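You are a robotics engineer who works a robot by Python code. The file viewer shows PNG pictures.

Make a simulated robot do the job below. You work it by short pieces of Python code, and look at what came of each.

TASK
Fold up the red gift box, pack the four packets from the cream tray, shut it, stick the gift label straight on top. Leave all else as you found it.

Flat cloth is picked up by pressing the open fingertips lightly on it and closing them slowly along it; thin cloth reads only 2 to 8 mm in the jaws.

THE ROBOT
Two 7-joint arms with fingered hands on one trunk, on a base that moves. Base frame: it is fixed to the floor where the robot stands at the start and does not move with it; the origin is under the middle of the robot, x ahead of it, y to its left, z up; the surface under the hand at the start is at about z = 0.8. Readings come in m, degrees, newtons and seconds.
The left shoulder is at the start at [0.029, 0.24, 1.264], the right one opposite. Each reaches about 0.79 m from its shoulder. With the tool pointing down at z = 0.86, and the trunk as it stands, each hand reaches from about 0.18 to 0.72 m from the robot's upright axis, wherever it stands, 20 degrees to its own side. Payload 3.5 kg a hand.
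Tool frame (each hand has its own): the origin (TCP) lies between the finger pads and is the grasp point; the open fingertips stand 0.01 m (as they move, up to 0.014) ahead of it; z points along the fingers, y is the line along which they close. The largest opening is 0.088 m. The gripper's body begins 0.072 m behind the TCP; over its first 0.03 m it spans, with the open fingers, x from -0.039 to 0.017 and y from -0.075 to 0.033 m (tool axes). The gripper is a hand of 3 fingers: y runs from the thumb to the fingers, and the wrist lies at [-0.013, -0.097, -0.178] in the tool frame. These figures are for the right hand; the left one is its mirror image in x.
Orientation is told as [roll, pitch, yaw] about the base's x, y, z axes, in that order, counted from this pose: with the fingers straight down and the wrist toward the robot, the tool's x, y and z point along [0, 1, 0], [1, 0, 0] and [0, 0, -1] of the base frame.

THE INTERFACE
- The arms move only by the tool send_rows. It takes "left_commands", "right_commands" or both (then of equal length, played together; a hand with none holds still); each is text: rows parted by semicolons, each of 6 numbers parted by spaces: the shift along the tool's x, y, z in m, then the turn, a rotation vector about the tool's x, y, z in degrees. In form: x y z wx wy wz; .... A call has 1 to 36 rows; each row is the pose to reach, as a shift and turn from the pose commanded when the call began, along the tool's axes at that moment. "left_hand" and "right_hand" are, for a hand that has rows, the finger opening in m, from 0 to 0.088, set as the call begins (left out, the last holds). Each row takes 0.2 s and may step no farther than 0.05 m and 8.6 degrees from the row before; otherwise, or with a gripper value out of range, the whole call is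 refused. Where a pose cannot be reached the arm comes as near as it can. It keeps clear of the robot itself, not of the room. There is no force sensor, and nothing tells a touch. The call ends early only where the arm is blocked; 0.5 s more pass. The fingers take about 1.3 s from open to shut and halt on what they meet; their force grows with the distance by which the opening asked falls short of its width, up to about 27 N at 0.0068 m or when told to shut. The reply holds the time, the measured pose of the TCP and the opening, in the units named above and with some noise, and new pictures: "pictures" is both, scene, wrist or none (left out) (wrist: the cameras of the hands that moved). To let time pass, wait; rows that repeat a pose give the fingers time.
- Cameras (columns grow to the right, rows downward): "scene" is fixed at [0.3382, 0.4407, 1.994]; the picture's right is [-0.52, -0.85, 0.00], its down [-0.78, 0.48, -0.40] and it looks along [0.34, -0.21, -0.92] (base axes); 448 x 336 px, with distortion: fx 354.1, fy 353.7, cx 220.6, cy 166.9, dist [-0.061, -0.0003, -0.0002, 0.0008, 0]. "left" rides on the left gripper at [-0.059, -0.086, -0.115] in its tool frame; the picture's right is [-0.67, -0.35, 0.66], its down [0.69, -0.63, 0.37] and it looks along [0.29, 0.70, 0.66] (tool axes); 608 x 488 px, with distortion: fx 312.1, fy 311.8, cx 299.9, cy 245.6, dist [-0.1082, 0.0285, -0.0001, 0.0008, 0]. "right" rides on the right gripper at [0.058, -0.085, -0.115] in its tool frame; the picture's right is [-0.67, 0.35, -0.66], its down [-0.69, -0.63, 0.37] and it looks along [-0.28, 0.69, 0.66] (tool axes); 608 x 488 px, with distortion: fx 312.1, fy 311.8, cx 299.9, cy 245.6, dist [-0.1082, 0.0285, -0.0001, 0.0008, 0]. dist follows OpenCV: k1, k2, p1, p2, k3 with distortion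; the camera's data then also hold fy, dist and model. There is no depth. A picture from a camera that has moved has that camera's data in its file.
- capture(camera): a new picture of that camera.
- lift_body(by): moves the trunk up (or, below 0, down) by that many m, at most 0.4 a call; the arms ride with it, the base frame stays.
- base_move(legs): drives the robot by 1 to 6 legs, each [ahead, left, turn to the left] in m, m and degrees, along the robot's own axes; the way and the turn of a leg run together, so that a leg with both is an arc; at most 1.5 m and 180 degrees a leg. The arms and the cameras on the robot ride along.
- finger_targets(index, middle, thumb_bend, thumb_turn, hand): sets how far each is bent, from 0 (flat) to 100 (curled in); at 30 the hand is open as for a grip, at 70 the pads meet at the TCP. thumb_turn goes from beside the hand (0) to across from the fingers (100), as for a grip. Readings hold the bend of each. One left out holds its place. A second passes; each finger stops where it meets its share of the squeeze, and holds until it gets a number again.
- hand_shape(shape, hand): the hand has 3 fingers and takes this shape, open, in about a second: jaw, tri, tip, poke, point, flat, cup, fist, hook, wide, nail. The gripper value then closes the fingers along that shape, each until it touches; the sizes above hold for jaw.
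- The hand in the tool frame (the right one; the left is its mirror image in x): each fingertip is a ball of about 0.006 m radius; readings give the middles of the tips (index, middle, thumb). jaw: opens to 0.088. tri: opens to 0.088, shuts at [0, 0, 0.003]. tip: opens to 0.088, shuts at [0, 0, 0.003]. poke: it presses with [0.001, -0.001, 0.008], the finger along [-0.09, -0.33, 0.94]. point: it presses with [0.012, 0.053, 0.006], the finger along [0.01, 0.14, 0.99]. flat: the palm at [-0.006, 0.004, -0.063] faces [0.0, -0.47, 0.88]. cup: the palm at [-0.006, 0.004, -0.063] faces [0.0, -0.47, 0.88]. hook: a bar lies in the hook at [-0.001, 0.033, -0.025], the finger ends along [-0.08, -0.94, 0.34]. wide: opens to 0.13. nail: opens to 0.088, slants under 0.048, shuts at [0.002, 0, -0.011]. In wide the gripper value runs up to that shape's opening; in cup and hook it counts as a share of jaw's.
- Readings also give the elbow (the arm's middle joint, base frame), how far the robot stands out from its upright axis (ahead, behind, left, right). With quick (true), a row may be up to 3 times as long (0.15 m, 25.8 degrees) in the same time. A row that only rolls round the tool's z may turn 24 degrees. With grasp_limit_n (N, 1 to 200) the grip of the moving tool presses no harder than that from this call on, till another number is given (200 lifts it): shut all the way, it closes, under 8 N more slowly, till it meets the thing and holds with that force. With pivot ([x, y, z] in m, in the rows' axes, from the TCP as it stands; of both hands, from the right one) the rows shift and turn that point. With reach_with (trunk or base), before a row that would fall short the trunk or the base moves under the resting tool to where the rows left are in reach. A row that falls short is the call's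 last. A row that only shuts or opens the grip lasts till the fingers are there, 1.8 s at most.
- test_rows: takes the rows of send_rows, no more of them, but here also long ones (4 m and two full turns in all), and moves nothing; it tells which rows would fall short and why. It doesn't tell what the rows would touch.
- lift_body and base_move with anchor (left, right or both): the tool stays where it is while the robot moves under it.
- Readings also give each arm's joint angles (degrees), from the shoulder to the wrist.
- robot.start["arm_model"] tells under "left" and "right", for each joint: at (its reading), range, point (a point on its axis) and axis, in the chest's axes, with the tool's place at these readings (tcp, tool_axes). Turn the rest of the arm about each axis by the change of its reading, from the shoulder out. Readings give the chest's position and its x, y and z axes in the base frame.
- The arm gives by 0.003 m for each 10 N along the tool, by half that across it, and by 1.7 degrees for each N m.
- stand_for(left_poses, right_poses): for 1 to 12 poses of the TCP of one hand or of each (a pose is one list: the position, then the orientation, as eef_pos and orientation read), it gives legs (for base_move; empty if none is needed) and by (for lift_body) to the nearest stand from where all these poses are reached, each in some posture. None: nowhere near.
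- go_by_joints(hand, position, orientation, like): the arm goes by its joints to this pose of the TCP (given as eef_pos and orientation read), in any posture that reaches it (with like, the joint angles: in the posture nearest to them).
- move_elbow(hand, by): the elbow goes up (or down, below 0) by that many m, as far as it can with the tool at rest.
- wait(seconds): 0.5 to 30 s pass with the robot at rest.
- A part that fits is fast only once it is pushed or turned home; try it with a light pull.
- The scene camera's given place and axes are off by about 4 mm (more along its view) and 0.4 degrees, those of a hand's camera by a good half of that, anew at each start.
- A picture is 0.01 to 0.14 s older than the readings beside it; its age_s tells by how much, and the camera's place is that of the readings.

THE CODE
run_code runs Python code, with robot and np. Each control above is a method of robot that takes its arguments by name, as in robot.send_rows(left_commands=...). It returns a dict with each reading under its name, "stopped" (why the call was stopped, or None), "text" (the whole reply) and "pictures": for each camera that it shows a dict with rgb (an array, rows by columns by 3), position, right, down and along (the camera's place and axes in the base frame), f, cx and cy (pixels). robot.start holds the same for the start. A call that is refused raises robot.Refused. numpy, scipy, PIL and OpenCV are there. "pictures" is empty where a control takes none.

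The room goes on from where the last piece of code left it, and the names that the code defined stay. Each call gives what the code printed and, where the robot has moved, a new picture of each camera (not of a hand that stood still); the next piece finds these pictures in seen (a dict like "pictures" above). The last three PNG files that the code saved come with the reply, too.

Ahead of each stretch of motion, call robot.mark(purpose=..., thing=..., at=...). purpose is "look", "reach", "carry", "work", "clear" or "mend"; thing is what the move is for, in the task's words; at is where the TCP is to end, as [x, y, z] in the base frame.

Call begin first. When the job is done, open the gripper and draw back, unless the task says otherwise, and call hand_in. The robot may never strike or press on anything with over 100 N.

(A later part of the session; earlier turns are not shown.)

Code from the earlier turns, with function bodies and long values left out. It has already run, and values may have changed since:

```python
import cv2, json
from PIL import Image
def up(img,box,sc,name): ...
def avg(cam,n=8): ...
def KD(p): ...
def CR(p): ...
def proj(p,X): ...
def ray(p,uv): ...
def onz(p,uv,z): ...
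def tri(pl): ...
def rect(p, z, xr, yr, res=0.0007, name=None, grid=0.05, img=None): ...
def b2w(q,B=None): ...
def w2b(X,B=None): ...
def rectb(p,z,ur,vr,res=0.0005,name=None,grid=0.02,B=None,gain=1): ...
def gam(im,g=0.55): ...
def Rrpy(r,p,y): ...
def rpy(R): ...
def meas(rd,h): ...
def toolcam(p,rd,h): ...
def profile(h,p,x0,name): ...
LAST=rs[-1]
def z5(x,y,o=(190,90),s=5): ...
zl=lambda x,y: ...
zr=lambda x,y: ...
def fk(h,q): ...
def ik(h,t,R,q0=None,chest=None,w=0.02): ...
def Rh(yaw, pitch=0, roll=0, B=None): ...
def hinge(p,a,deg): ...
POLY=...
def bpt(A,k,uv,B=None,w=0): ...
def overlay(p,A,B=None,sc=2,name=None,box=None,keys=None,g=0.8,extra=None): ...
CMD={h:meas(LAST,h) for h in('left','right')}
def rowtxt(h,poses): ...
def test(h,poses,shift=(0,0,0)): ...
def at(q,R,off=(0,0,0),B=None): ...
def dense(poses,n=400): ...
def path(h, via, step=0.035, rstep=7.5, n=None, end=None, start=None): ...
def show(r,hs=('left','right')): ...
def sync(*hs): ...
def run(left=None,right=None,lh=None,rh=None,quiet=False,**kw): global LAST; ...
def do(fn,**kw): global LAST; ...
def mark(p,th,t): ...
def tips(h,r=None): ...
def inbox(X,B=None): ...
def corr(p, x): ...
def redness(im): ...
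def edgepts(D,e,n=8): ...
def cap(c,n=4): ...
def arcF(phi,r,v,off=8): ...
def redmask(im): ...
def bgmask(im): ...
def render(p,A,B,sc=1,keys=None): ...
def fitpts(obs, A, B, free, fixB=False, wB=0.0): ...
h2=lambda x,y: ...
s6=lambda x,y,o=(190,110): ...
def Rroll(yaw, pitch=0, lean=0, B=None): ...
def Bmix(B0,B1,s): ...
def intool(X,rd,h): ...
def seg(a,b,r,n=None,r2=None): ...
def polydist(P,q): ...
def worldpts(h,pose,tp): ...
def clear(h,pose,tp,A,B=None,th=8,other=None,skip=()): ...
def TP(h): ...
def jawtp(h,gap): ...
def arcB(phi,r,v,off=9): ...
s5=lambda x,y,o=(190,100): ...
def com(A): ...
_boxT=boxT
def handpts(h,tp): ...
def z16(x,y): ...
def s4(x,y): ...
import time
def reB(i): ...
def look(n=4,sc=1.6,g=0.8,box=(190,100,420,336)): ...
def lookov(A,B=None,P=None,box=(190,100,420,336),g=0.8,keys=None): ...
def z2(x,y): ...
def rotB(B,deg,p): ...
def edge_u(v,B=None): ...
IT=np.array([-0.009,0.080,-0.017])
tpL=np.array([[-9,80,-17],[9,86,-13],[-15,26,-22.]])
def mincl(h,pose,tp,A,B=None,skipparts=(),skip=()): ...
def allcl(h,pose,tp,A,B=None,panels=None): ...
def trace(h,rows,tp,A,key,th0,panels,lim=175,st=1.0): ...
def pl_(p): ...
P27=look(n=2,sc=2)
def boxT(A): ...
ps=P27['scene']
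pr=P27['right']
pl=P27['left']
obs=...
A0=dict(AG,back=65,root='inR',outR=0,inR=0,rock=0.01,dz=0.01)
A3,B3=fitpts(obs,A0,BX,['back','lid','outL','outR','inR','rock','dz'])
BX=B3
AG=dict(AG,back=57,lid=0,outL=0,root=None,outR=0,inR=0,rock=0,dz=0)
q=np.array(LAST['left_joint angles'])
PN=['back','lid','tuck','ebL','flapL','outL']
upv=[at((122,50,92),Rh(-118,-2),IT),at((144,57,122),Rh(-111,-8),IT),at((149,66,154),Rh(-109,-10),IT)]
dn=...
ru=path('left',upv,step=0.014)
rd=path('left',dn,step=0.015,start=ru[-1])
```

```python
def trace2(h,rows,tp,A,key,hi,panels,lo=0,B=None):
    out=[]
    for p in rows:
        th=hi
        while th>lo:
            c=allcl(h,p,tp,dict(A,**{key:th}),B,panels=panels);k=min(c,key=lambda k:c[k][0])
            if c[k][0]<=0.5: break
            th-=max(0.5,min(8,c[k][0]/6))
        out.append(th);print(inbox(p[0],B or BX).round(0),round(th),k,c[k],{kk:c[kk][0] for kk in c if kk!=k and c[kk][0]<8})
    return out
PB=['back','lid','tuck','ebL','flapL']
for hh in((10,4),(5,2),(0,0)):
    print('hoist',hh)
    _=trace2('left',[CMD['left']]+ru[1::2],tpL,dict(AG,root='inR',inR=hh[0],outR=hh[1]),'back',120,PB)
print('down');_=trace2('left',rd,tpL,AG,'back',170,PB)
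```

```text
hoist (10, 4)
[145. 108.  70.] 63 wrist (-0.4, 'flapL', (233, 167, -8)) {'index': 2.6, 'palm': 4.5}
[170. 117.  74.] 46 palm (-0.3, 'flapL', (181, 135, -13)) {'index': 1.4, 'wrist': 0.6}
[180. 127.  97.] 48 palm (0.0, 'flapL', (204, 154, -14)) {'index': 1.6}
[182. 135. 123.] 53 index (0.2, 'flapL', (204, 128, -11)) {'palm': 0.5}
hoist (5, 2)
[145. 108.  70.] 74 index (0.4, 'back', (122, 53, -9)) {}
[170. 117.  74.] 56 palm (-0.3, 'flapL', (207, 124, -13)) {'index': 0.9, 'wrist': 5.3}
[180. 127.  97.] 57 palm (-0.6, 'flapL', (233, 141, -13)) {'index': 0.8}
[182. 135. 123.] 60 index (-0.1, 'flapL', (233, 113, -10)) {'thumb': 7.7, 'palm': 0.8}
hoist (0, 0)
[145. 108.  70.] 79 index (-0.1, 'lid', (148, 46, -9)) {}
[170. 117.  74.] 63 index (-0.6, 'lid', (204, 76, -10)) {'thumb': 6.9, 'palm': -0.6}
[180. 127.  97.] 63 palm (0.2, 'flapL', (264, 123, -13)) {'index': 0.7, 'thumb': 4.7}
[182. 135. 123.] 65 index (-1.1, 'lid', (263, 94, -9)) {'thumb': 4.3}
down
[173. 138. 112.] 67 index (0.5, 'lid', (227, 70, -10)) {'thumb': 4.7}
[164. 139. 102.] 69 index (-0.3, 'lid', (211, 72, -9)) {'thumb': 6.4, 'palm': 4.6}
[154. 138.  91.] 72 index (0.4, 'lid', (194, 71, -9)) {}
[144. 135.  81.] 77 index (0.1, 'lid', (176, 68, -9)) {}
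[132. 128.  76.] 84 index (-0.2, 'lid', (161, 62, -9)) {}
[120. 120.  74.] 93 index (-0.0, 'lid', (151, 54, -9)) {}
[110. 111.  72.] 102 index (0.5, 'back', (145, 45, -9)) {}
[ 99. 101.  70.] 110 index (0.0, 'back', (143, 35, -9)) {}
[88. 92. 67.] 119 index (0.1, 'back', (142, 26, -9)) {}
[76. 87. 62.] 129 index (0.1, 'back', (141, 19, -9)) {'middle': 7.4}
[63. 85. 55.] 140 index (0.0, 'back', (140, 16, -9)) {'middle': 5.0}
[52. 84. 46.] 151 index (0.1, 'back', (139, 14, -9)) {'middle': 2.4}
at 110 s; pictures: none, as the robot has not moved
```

```python
upv=[at((122,49,88),Rh(-118,-2),IT),at((140,56,116),Rh(-113,-8),IT)]
ru=path('left',upv,step=0.012)
mark('mend','red gift box blank, lifted by the back wall',ru[-1][0])
r=run(left=ru+ru[-1:]*2,pictures='none')
P28=lookov(dict(AG,back=63),P={c:cap(c,1) for c in('scene','left','right')})
```

```text
{"left joints allow a turn about the tool's z of": [0.0, -220.0]}
left pos [0.5917 0.2129 0.8894] box [179.1 123.8  87.4] rpy [0.0, -7.6, -108.9] err mm [ 0.7  0.6 -0.6] deg [ 0.4 -0.1  0.1] gap 0.0426 bend [0.0, 3.0, 100.0, 60.0]
   tips [[-9.8, 82.9, -22.9], [8.8, 86.7, -12.2], [-15.2, 26.3, -22.1]] q [62.5, 20.8, -31.3, 17.0, 125.2, -110.3, -78.0]
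at 113 s; pictures: scene, left, s.png, l.png, r.png
```

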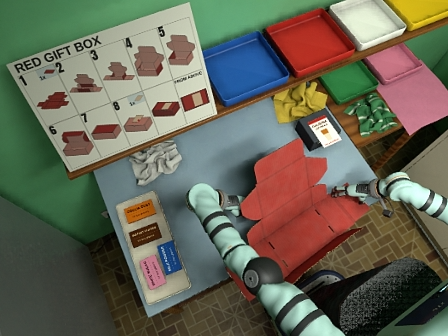

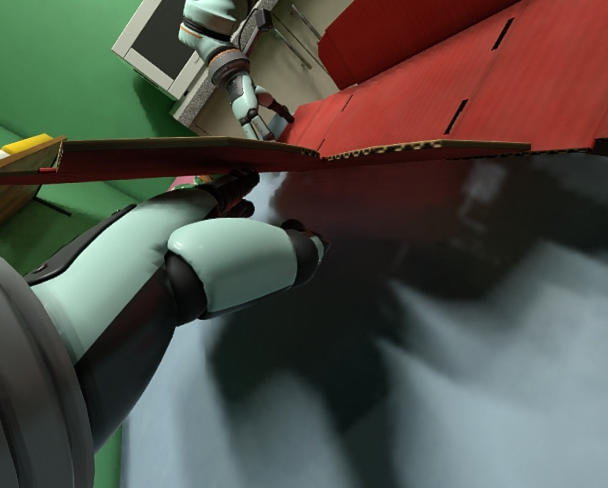

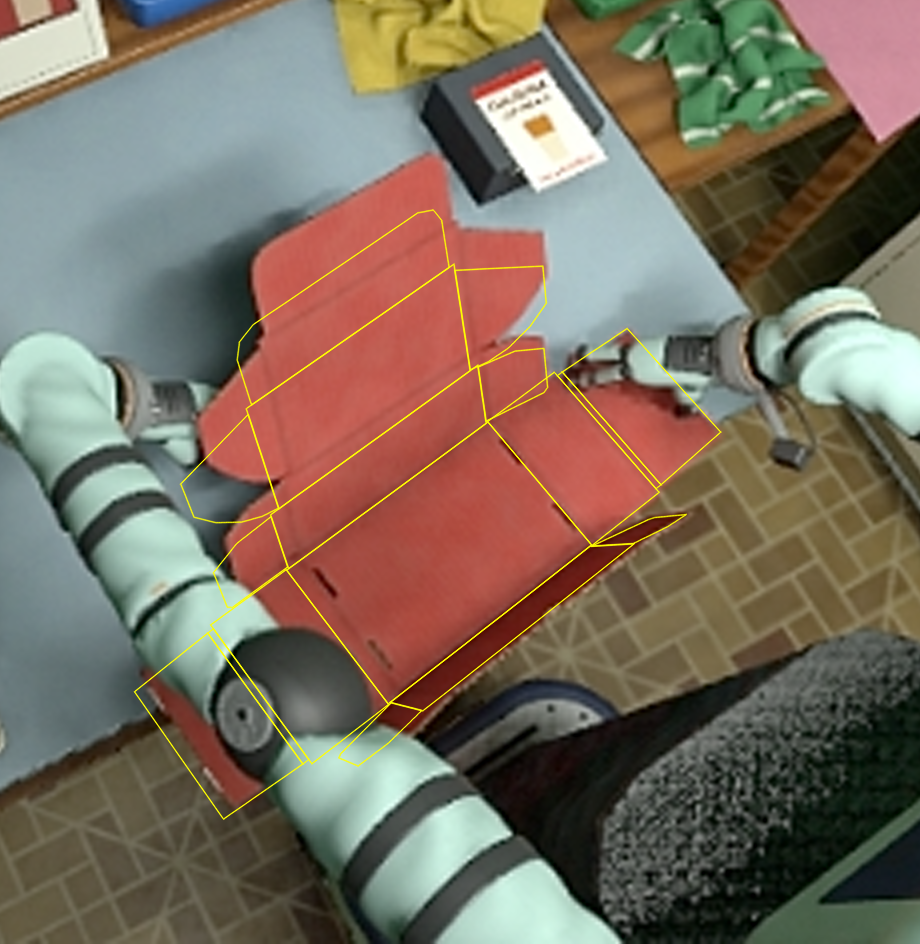

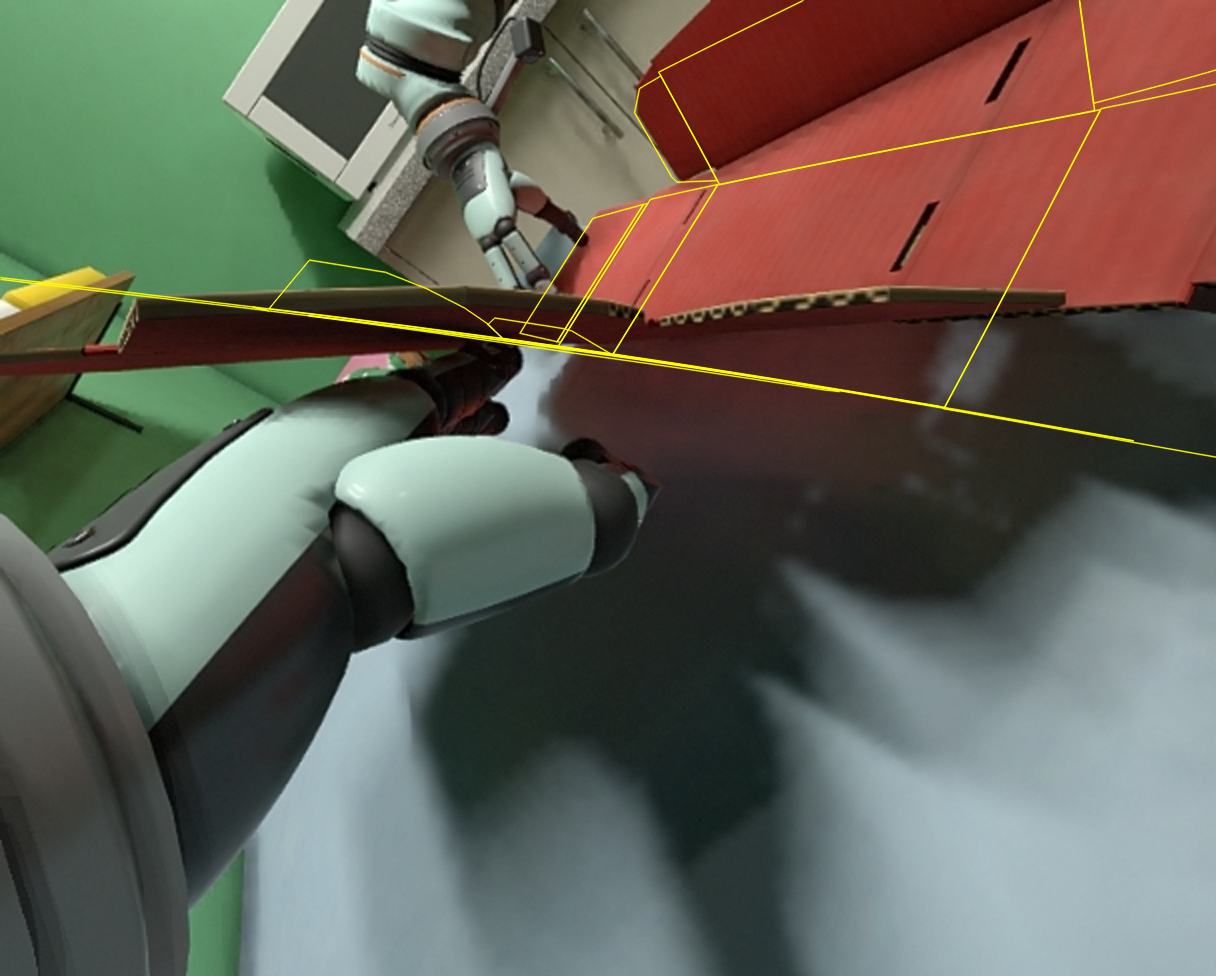

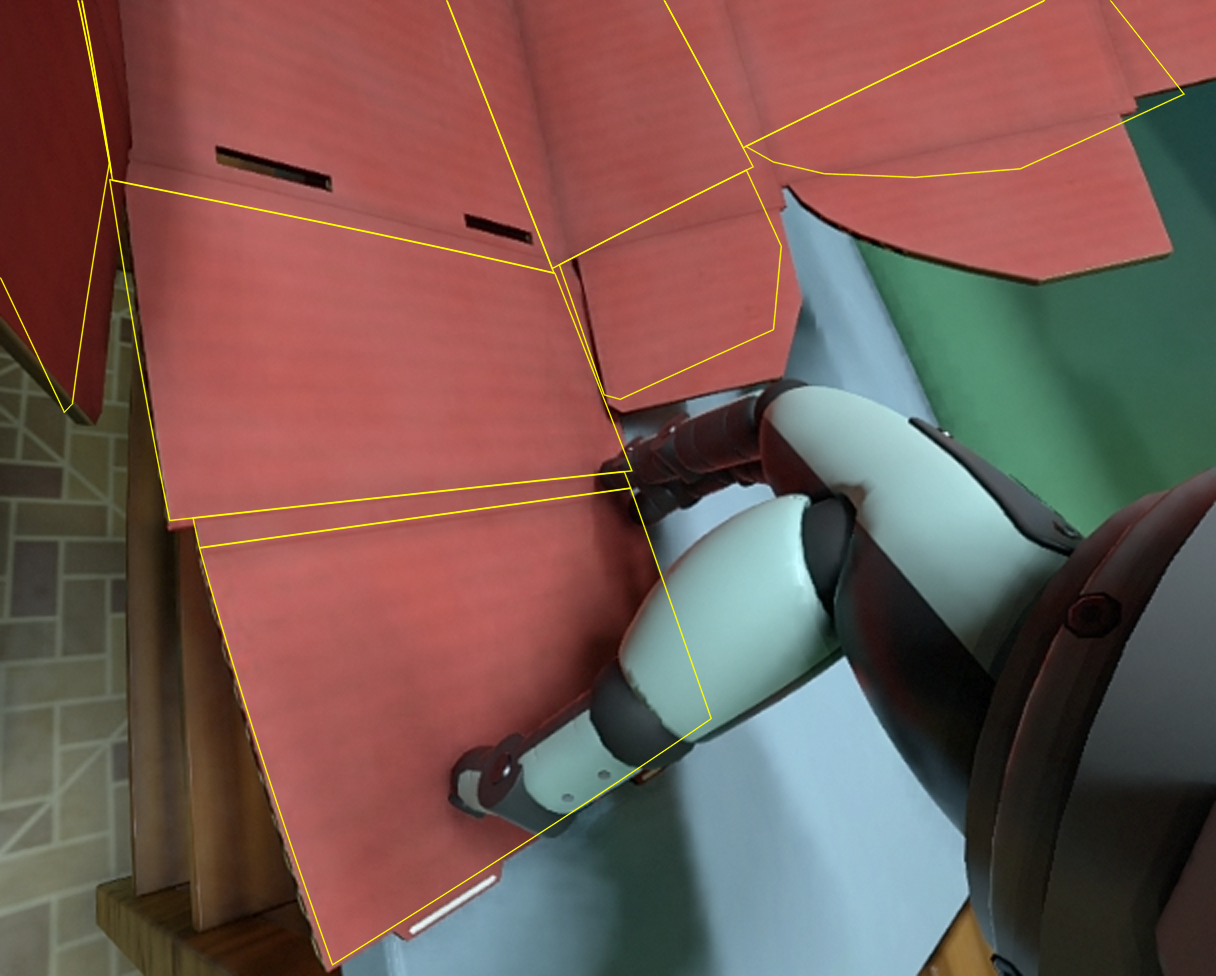

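```python
P29=look(n=1,sc=2)
```

```text
at 115 s; pictures: s.png, l.png, r.png
```

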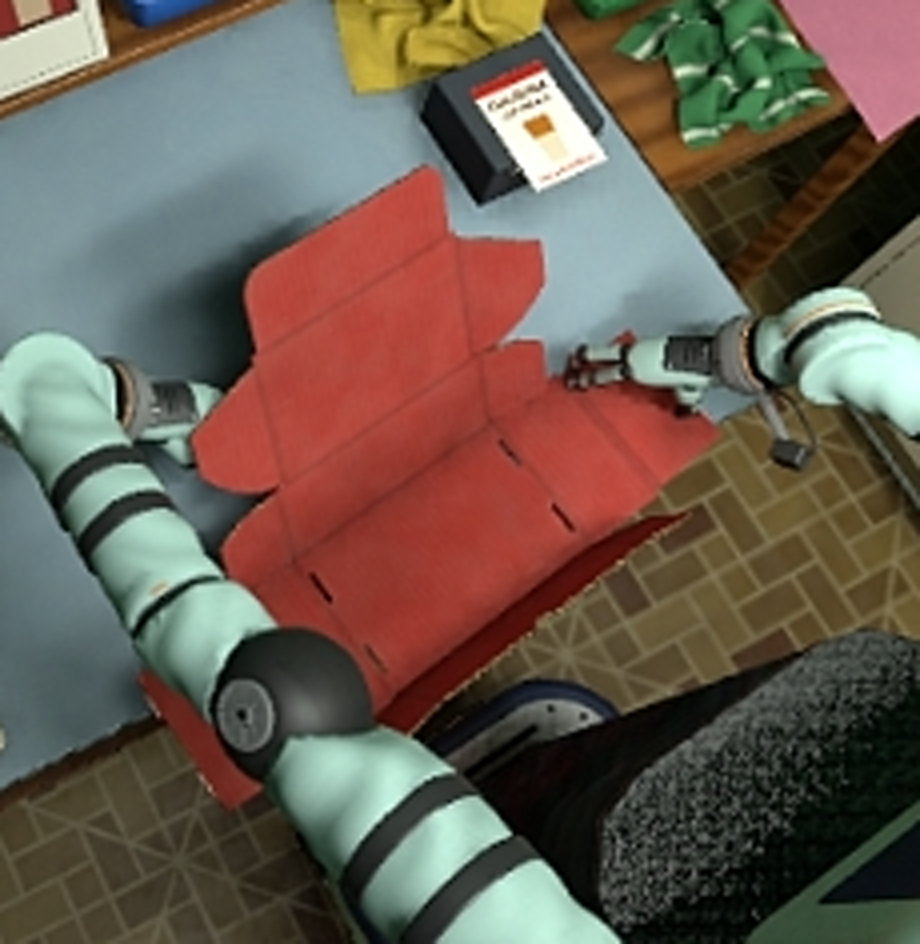

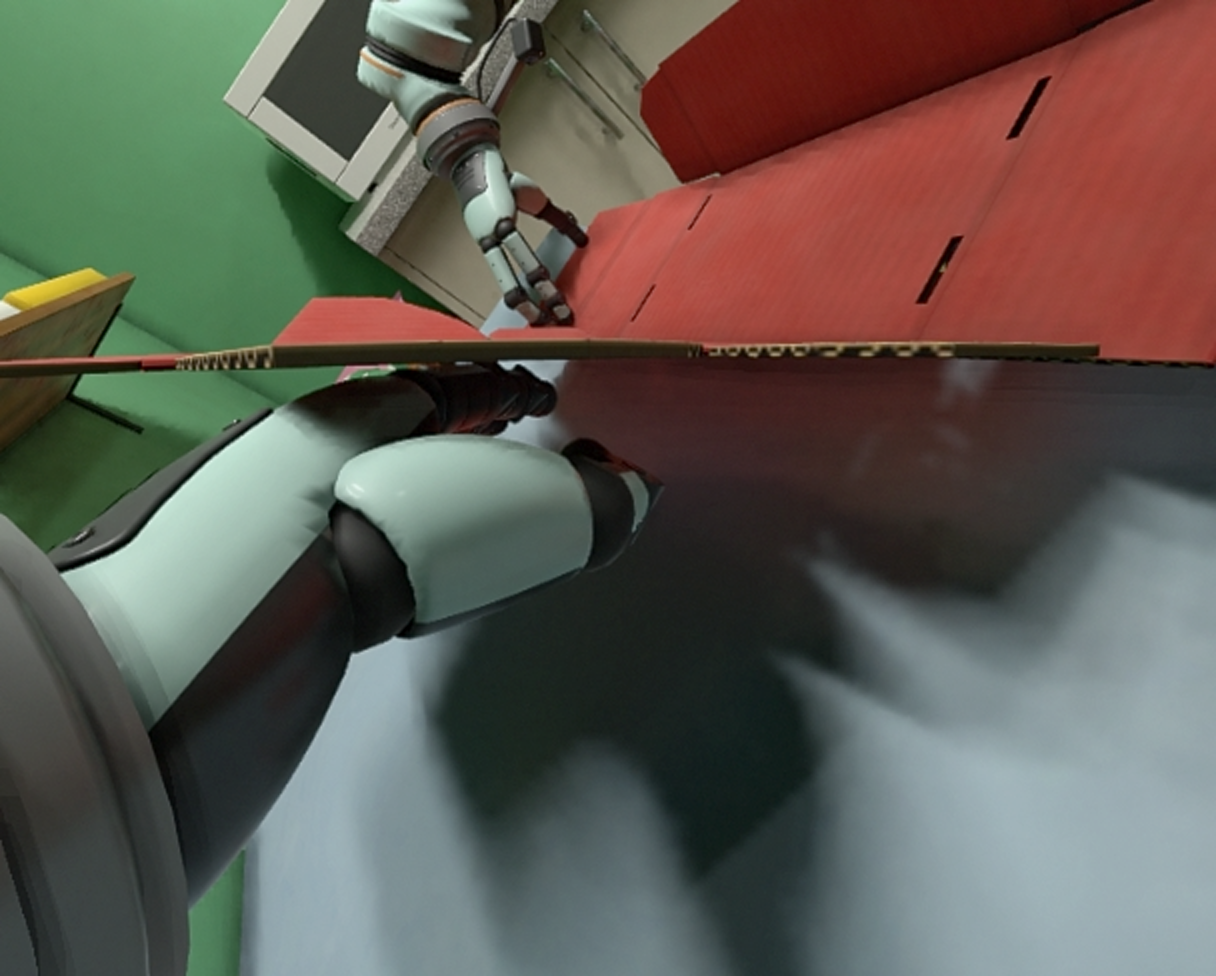

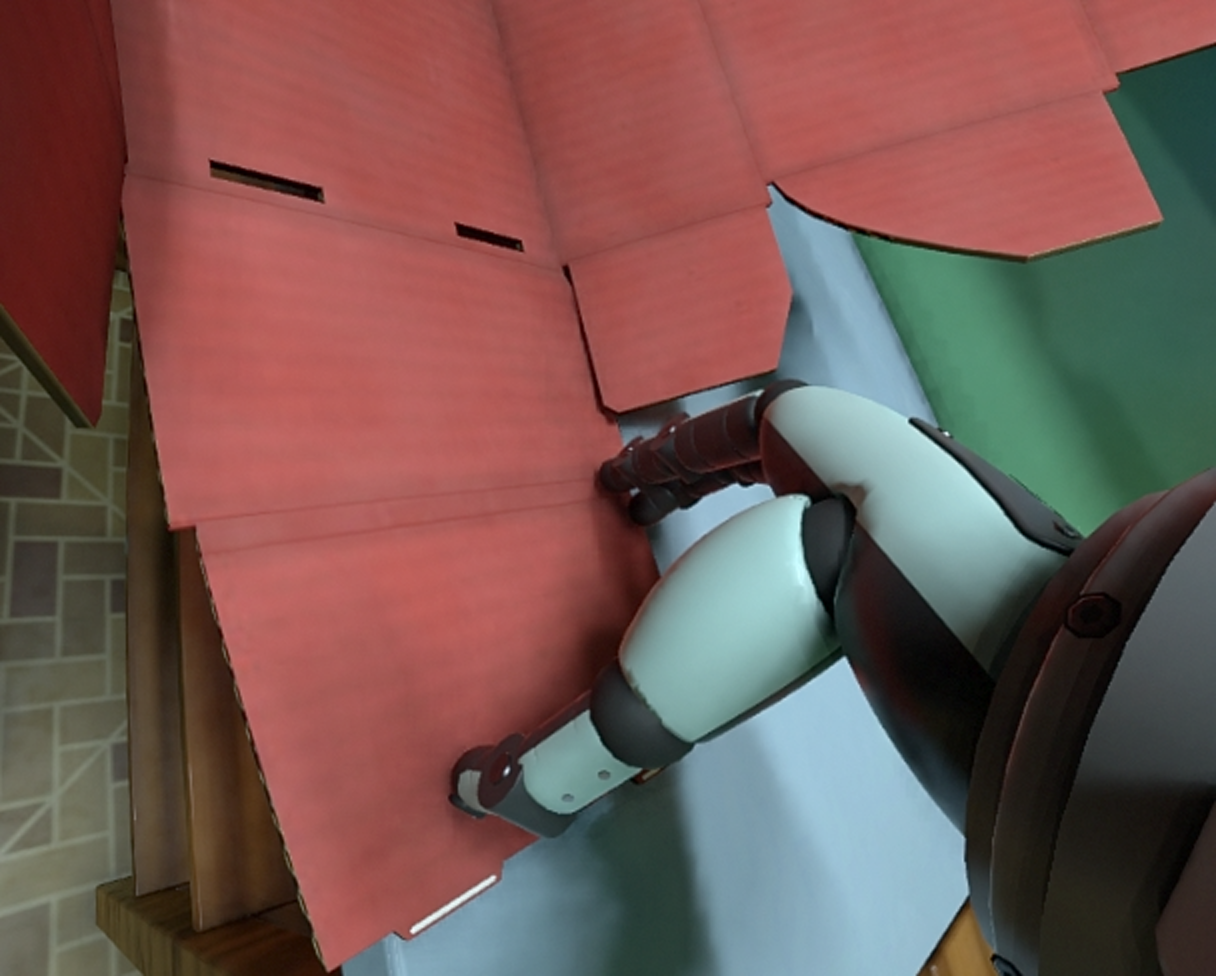

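```python
ps=P29['scene'];pr=P29['right'];pl=P29['left']
obs=[(pr,z2(328,970),'inR',(-60.5,-275)),(pr,z2(171,529),'outR',(-68,-192)),(pr,z2(497,878),'inR',(-22,-278)),
(pr,z2(210,168),'base',(-49,-107)),(pr,z2(324,195),'base',(-21.5,-107)),(pr,z2(456,230),'base',(21.5,-107)),(pr,z2(522,246),'base',(49,-107)),
(pl,z2(1044,78),'base',(-49,107)),(pl,z2(1013,138),'base',(-21.5,107)),(pl,z2(956,237),'base',(21.5,107)),(pl,z2(922,303),'base',(49,107)),
(pl,z2(709,196),'base',(-49,-107)),(pl,z2(690,228),'base',(-21.5,-107)),
(ps,s4(311,574),'base',(49,107)),(ps,s4(384,671),'base',(-49,107)),(ps,s4(138,677),'inL',(60.5,275)),(ps,s4(233,809),'inL',(-60.5,275)),
(pr,z2(773,183),'lid',(146,-102)),(ps,s4(452,234),'lid',(274,-102)),(ps,s4(254,358),'lid',(274,102)),(ps,s4(278,487),'lid',(146,102))]
A0=dict(AG,back=60,root='inR',outR=0,inR=3,rock=0.01,dz=0.01)
A4,B4=fitpts(obs,A0,BX,['back','lid','outL','outR','inR','rock','dz'])
print('corners',[inbox(x,B4) for x in bpt(A4,'base',POLY['base'],B4)])
ims=[]
for i in range(4):
    p=robot.capture(camera='left');time.sleep(0.13)
    pp=p['pictures']['left'] if 'pictures' in p else p
    ims.append(cv2.resize(gam(pp['rgb'],0.6)[130:260,160:360],None,fx=3,fy=3,interpolation=cv2.INTER_CUBIC));print(p.get('clock'),p.get('left_fingertips'),p.get('left_bend'))
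Image.fromarray(np.vstack([np.hstack(ims[:2]),np.hstack(ims[2:])])).save('l.png')
```

```text
c [0.4216 0.0774] yaw 3.85 {'back': 53.3, 'lid': 3.2, 'outL': 4.1, 'outR': 3.1, 'inR': 4.0, 'rock': -0.2, 'dz': -1.2} res [1.3 1.9 2.  1.6 2.2 2.3 2.1 2.9 3.3 2.2 2.9 4.1 6.  0.6 3.1 1.1 1.3 4.3 1.1 1.8 4.7]
corners [array([ -67.5, -112.7,    4.2]), array([  67.5, -112.7,    4.7]), array([ 67.4, 110.6,  32.5]), array([-67.6, 110.6,  32. ])]
None None None
None None None
None None None
None None None
at 117 s; pictures: l.png
```

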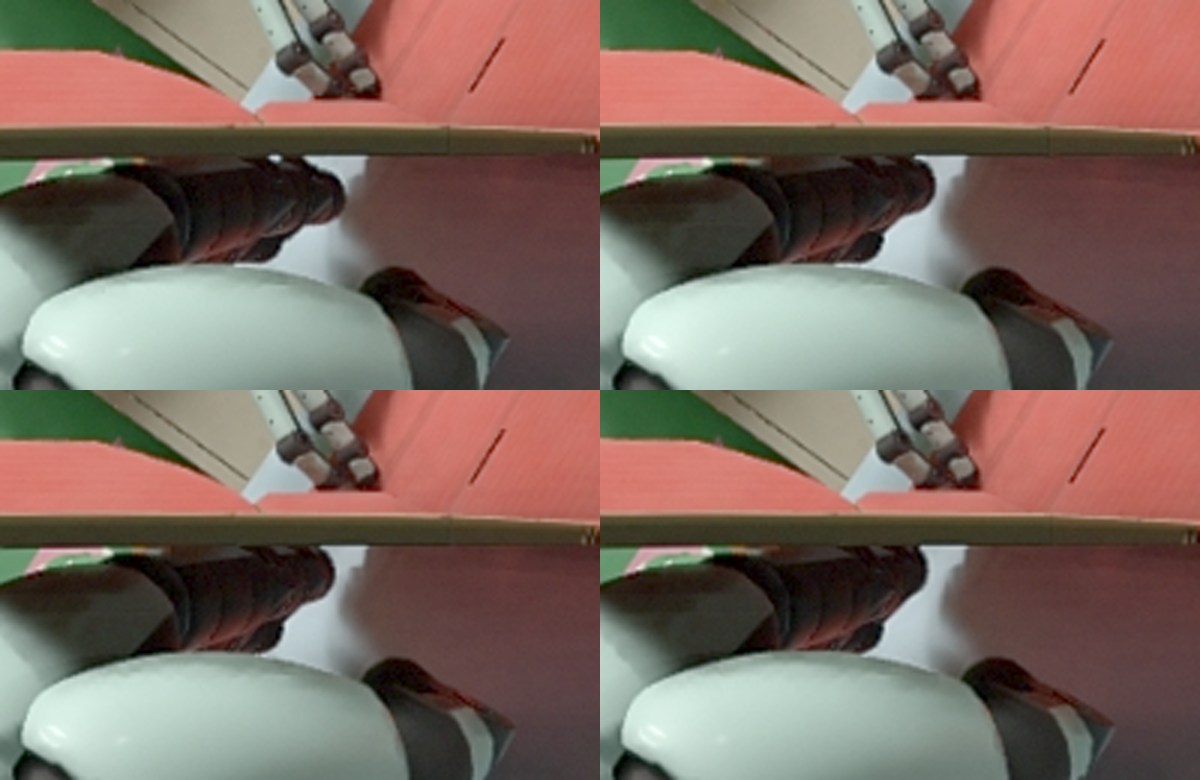

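```python
time.sleep(1.5)
P30=lookov(dict(AG,back=62),B4,P={c:cap(c,1) for c in('scene','left','right')})
```

```text
at 120 s; pictures: s.png, l.png, r.png
```

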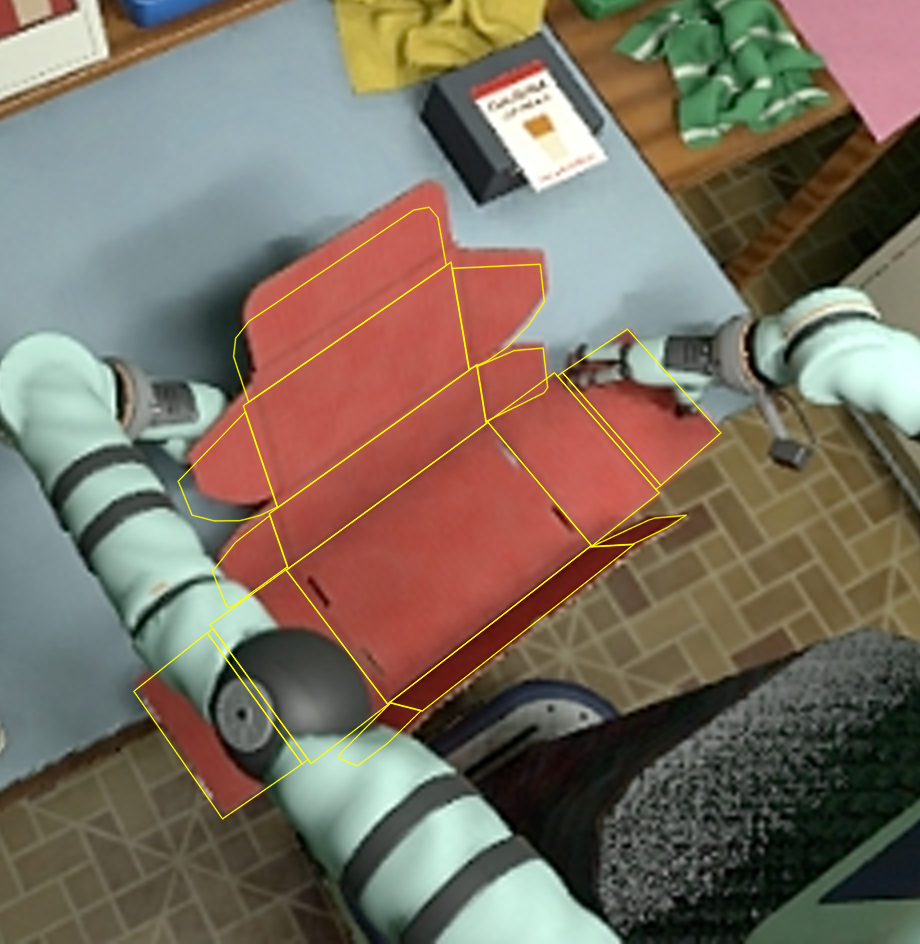

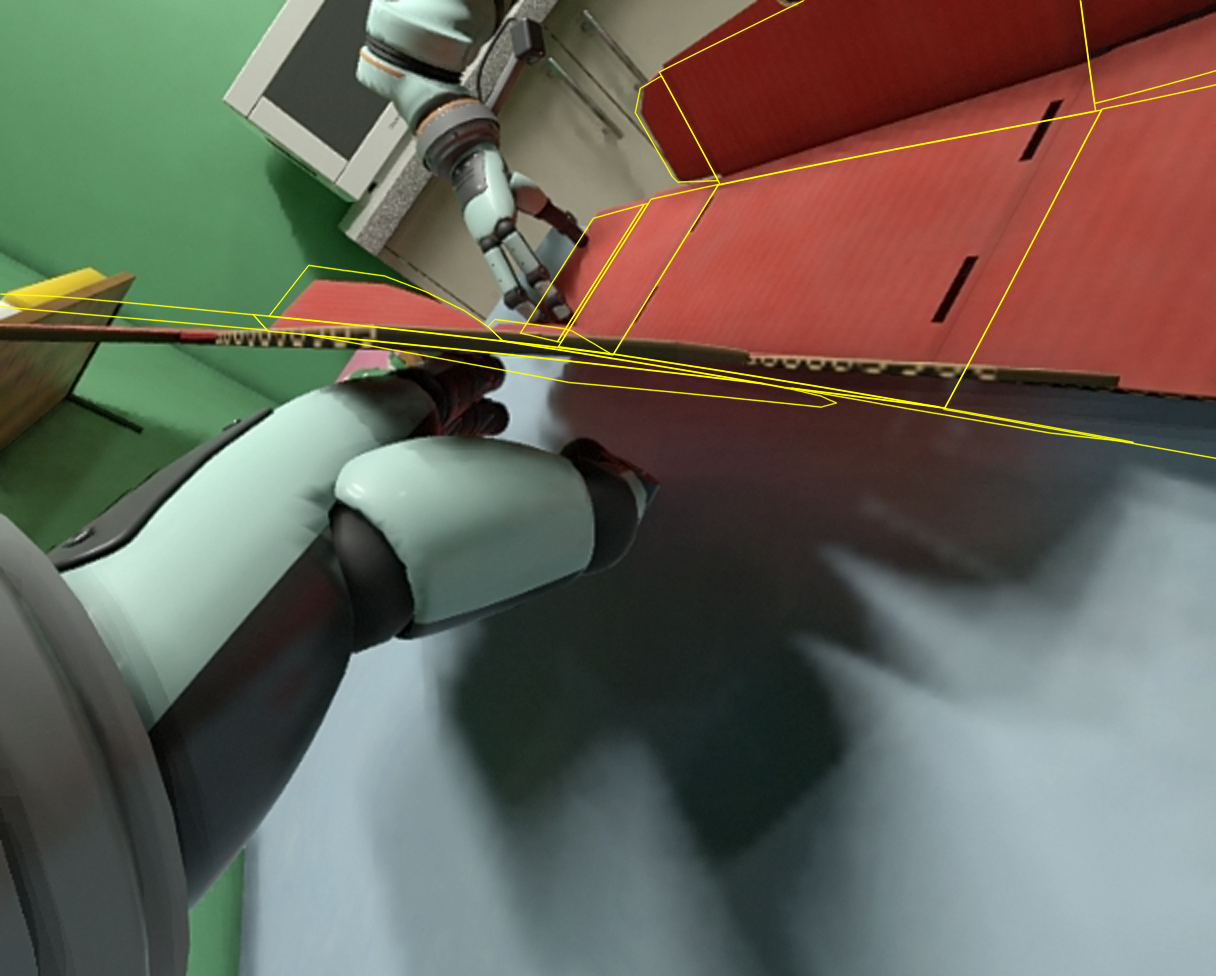

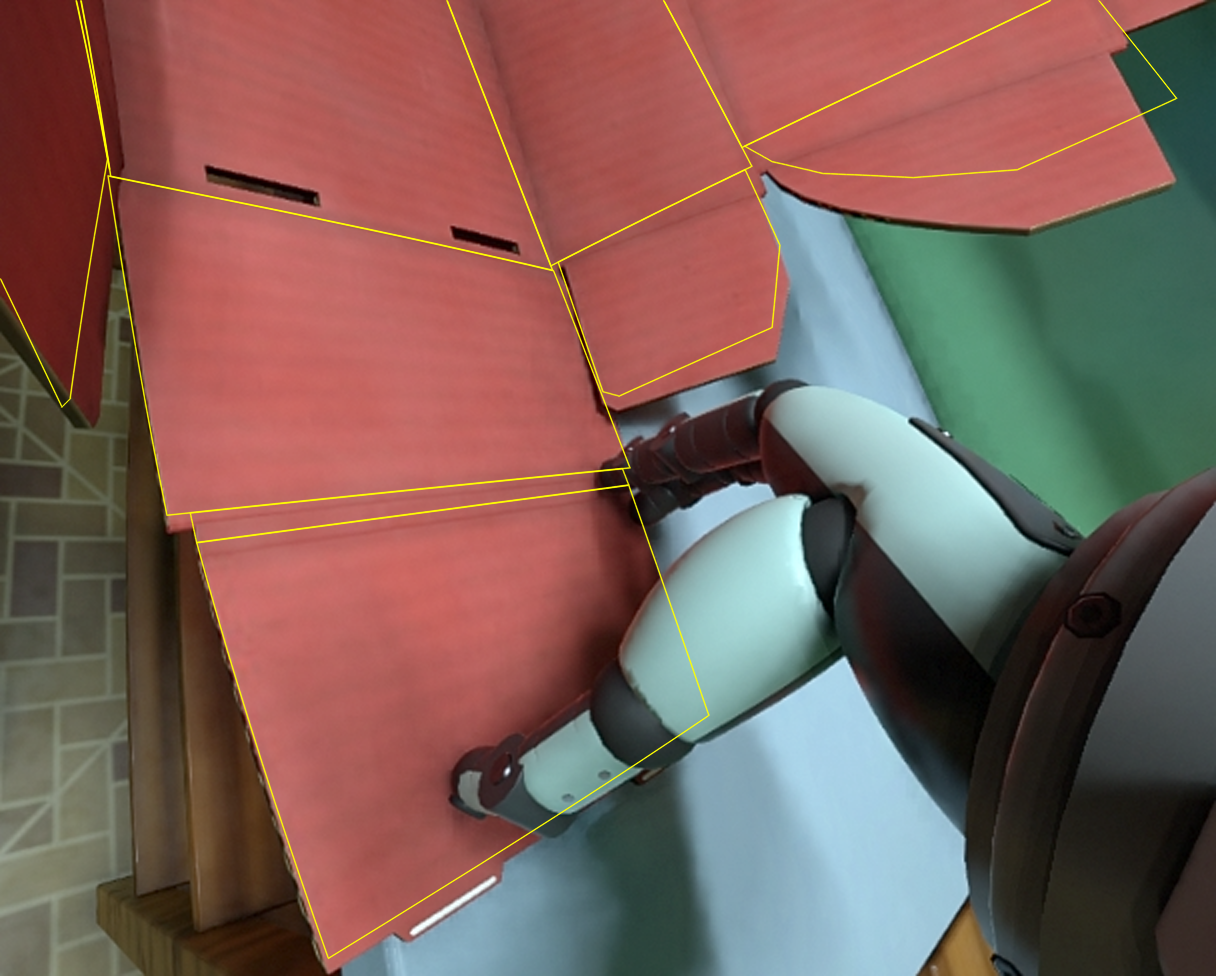

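```python
BX=B4
dn=[at((127,58,103),Rh(-114,-7),IT),at((104,58,93),Rh(-117,-3),IT),at((80,54,85),Rh(-119,3),IT)]+[at(arcB(f,r_,v,9),Rh(y,p),IT) for f,r_,v,y,p in((102,78,45,-120,8),(116,75,30,-120,10),(131,73,20,-118,12),(150,71,16,-115,14))]
rd=path('left',dn[:5],step=0.013);print(len(rd))
rd=rd[:-1]
mark('work','back wall of the red gift box',rd[-1][0])
r=run(left=rd,pictures='none')
print([inbox(x,BX) for x in tips('left')],[inbox(x,BX) for x in tips('right')])
P31=lookov(dict(AG,back=104),BX,P={c:cap(c,1) for c in('scene','left','right')})
```

```text
8
{"left joints allow a turn about the tool's z of": [180.0, -160.0]}
left pos [0.516  0.1874 0.8722] box [101.6 103.5  70.2] rpy [0.0, 9.2, -116.2] err mm [ 1.3 -1.2  0.4] deg [ 0. -0. -0.] gap 0.0421 bend [0.0, 3.0, 100.0, 60.0]
   tips [[-13.1, 82.4, -23.1], [8.8, 86.7, -12.2], [-15.2, 26.3, -22.1]] q [43.7, 31.9, -40.9, 73.0, 110.0, -103.3, -51.2]
[array([47.7, 36.4, 79.8]), array([65.4, 23.3, 68.4]), array([73.7, 85.5, 87.8])] [array([  50.1, -193.6,    9.1]), array([  58.9, -205.2,    7.2]), array([ -23.7, -256.5,    7.4])]
at 122 s; pictures: scene, left, s.png, l.png, r.png
```

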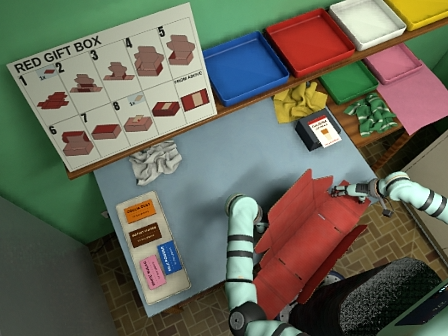

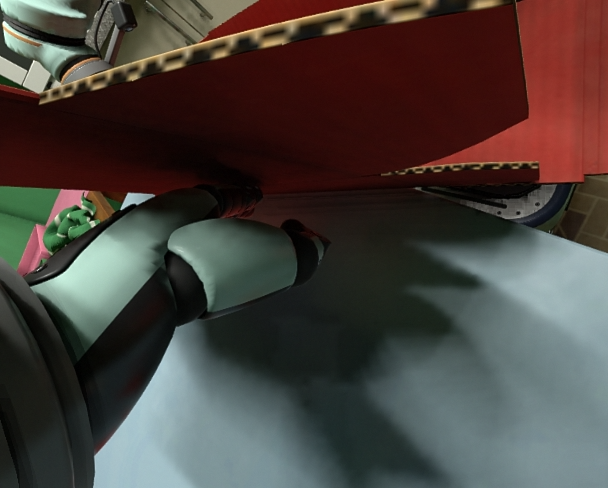

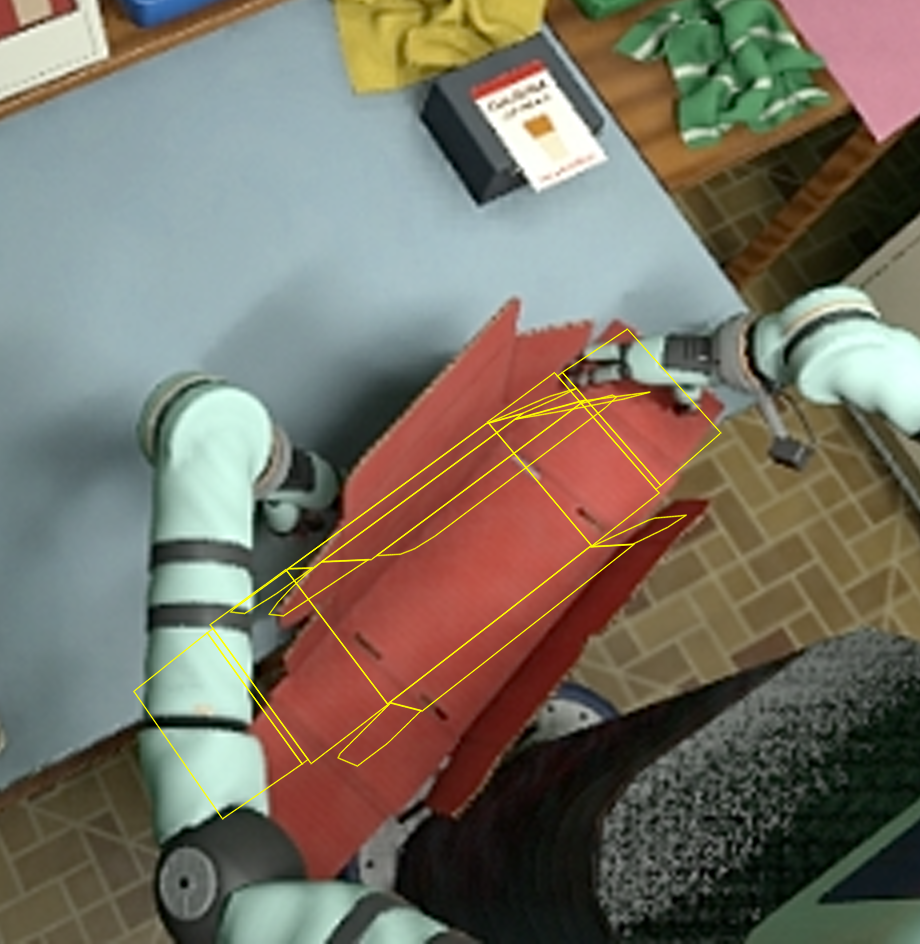

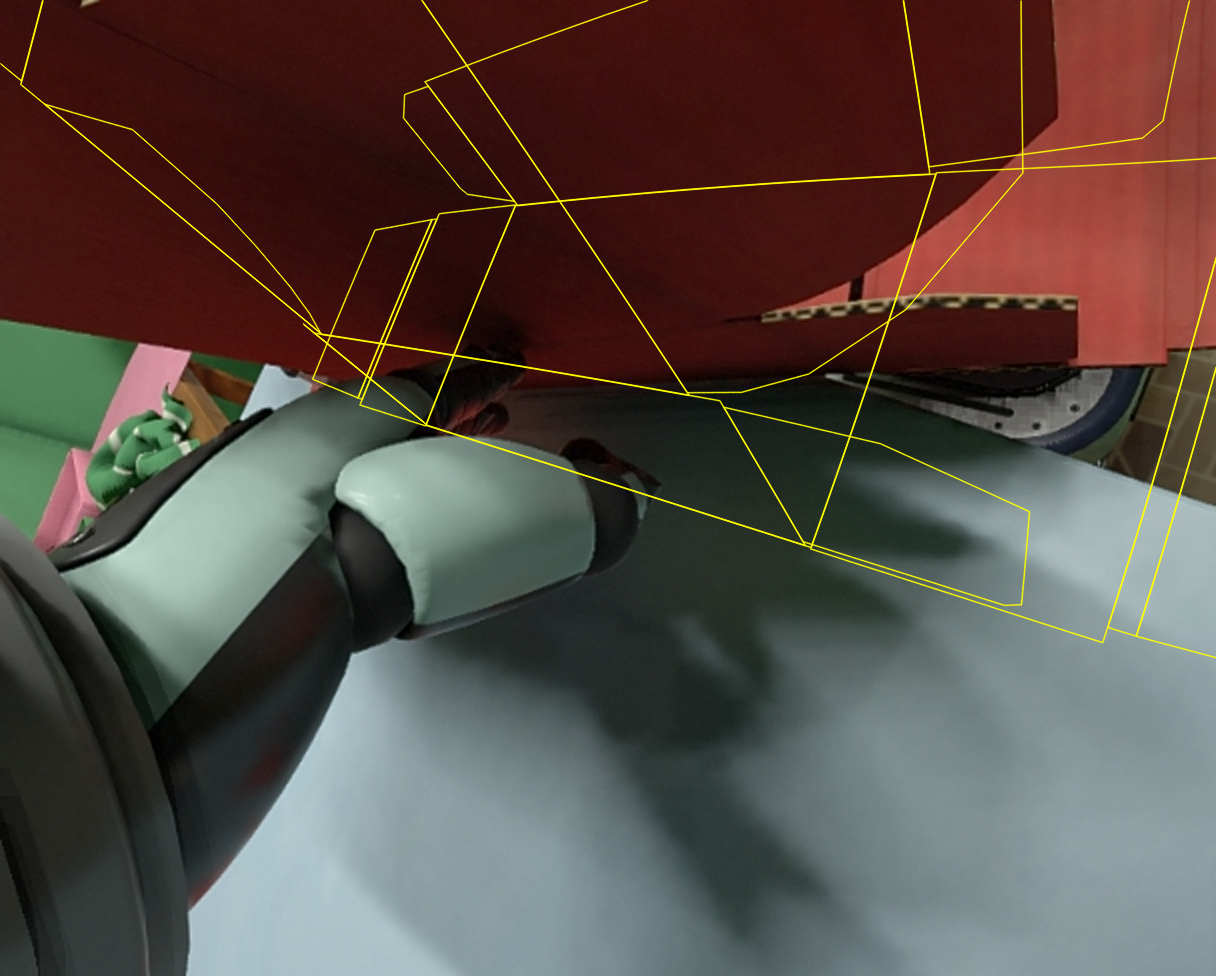

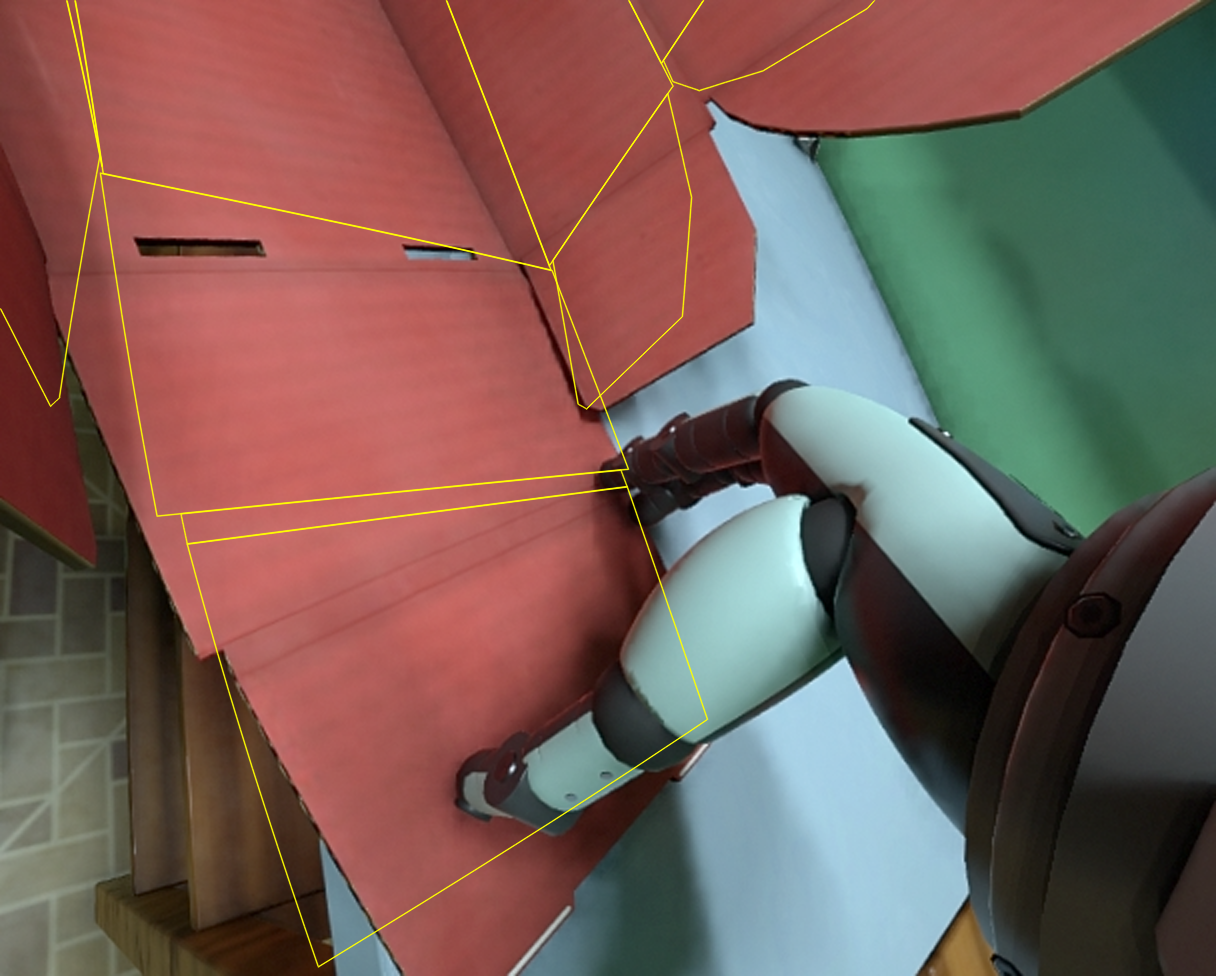

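```python
P32=look(n=1,sc=2)
show(LAST,('right',))
print(LAST['stands out'],LAST['trunk travel left (down, up)'],LAST['left_elbow'])
```

```text
right pos [ 0.4502 -0.149   0.8111] box [  13.4 -227.8    9.1] rpy [-0.3, -1.6, 40.5] err mm [0.9 3.5 9.1] deg [ 0.8 -1.4  0.1] gap 0.0762 bend [30.0, 30.0, 38.0, 98.0]
   tips [[5.5, 49.8, 1.4], [-9.1, 49.9, 3.3], [-0.9, -46.9, 0.4]] q [4.9, 30.6, -24.1, 103.9, 54.7, -64.3, 3.4]
[0.558, 0.259, 0.433, 0.456] [-0.338, 0.116] [0.3075, 0.3857, 1.0861]
at 124 s; pictures: s.png, l.png, r.png
```

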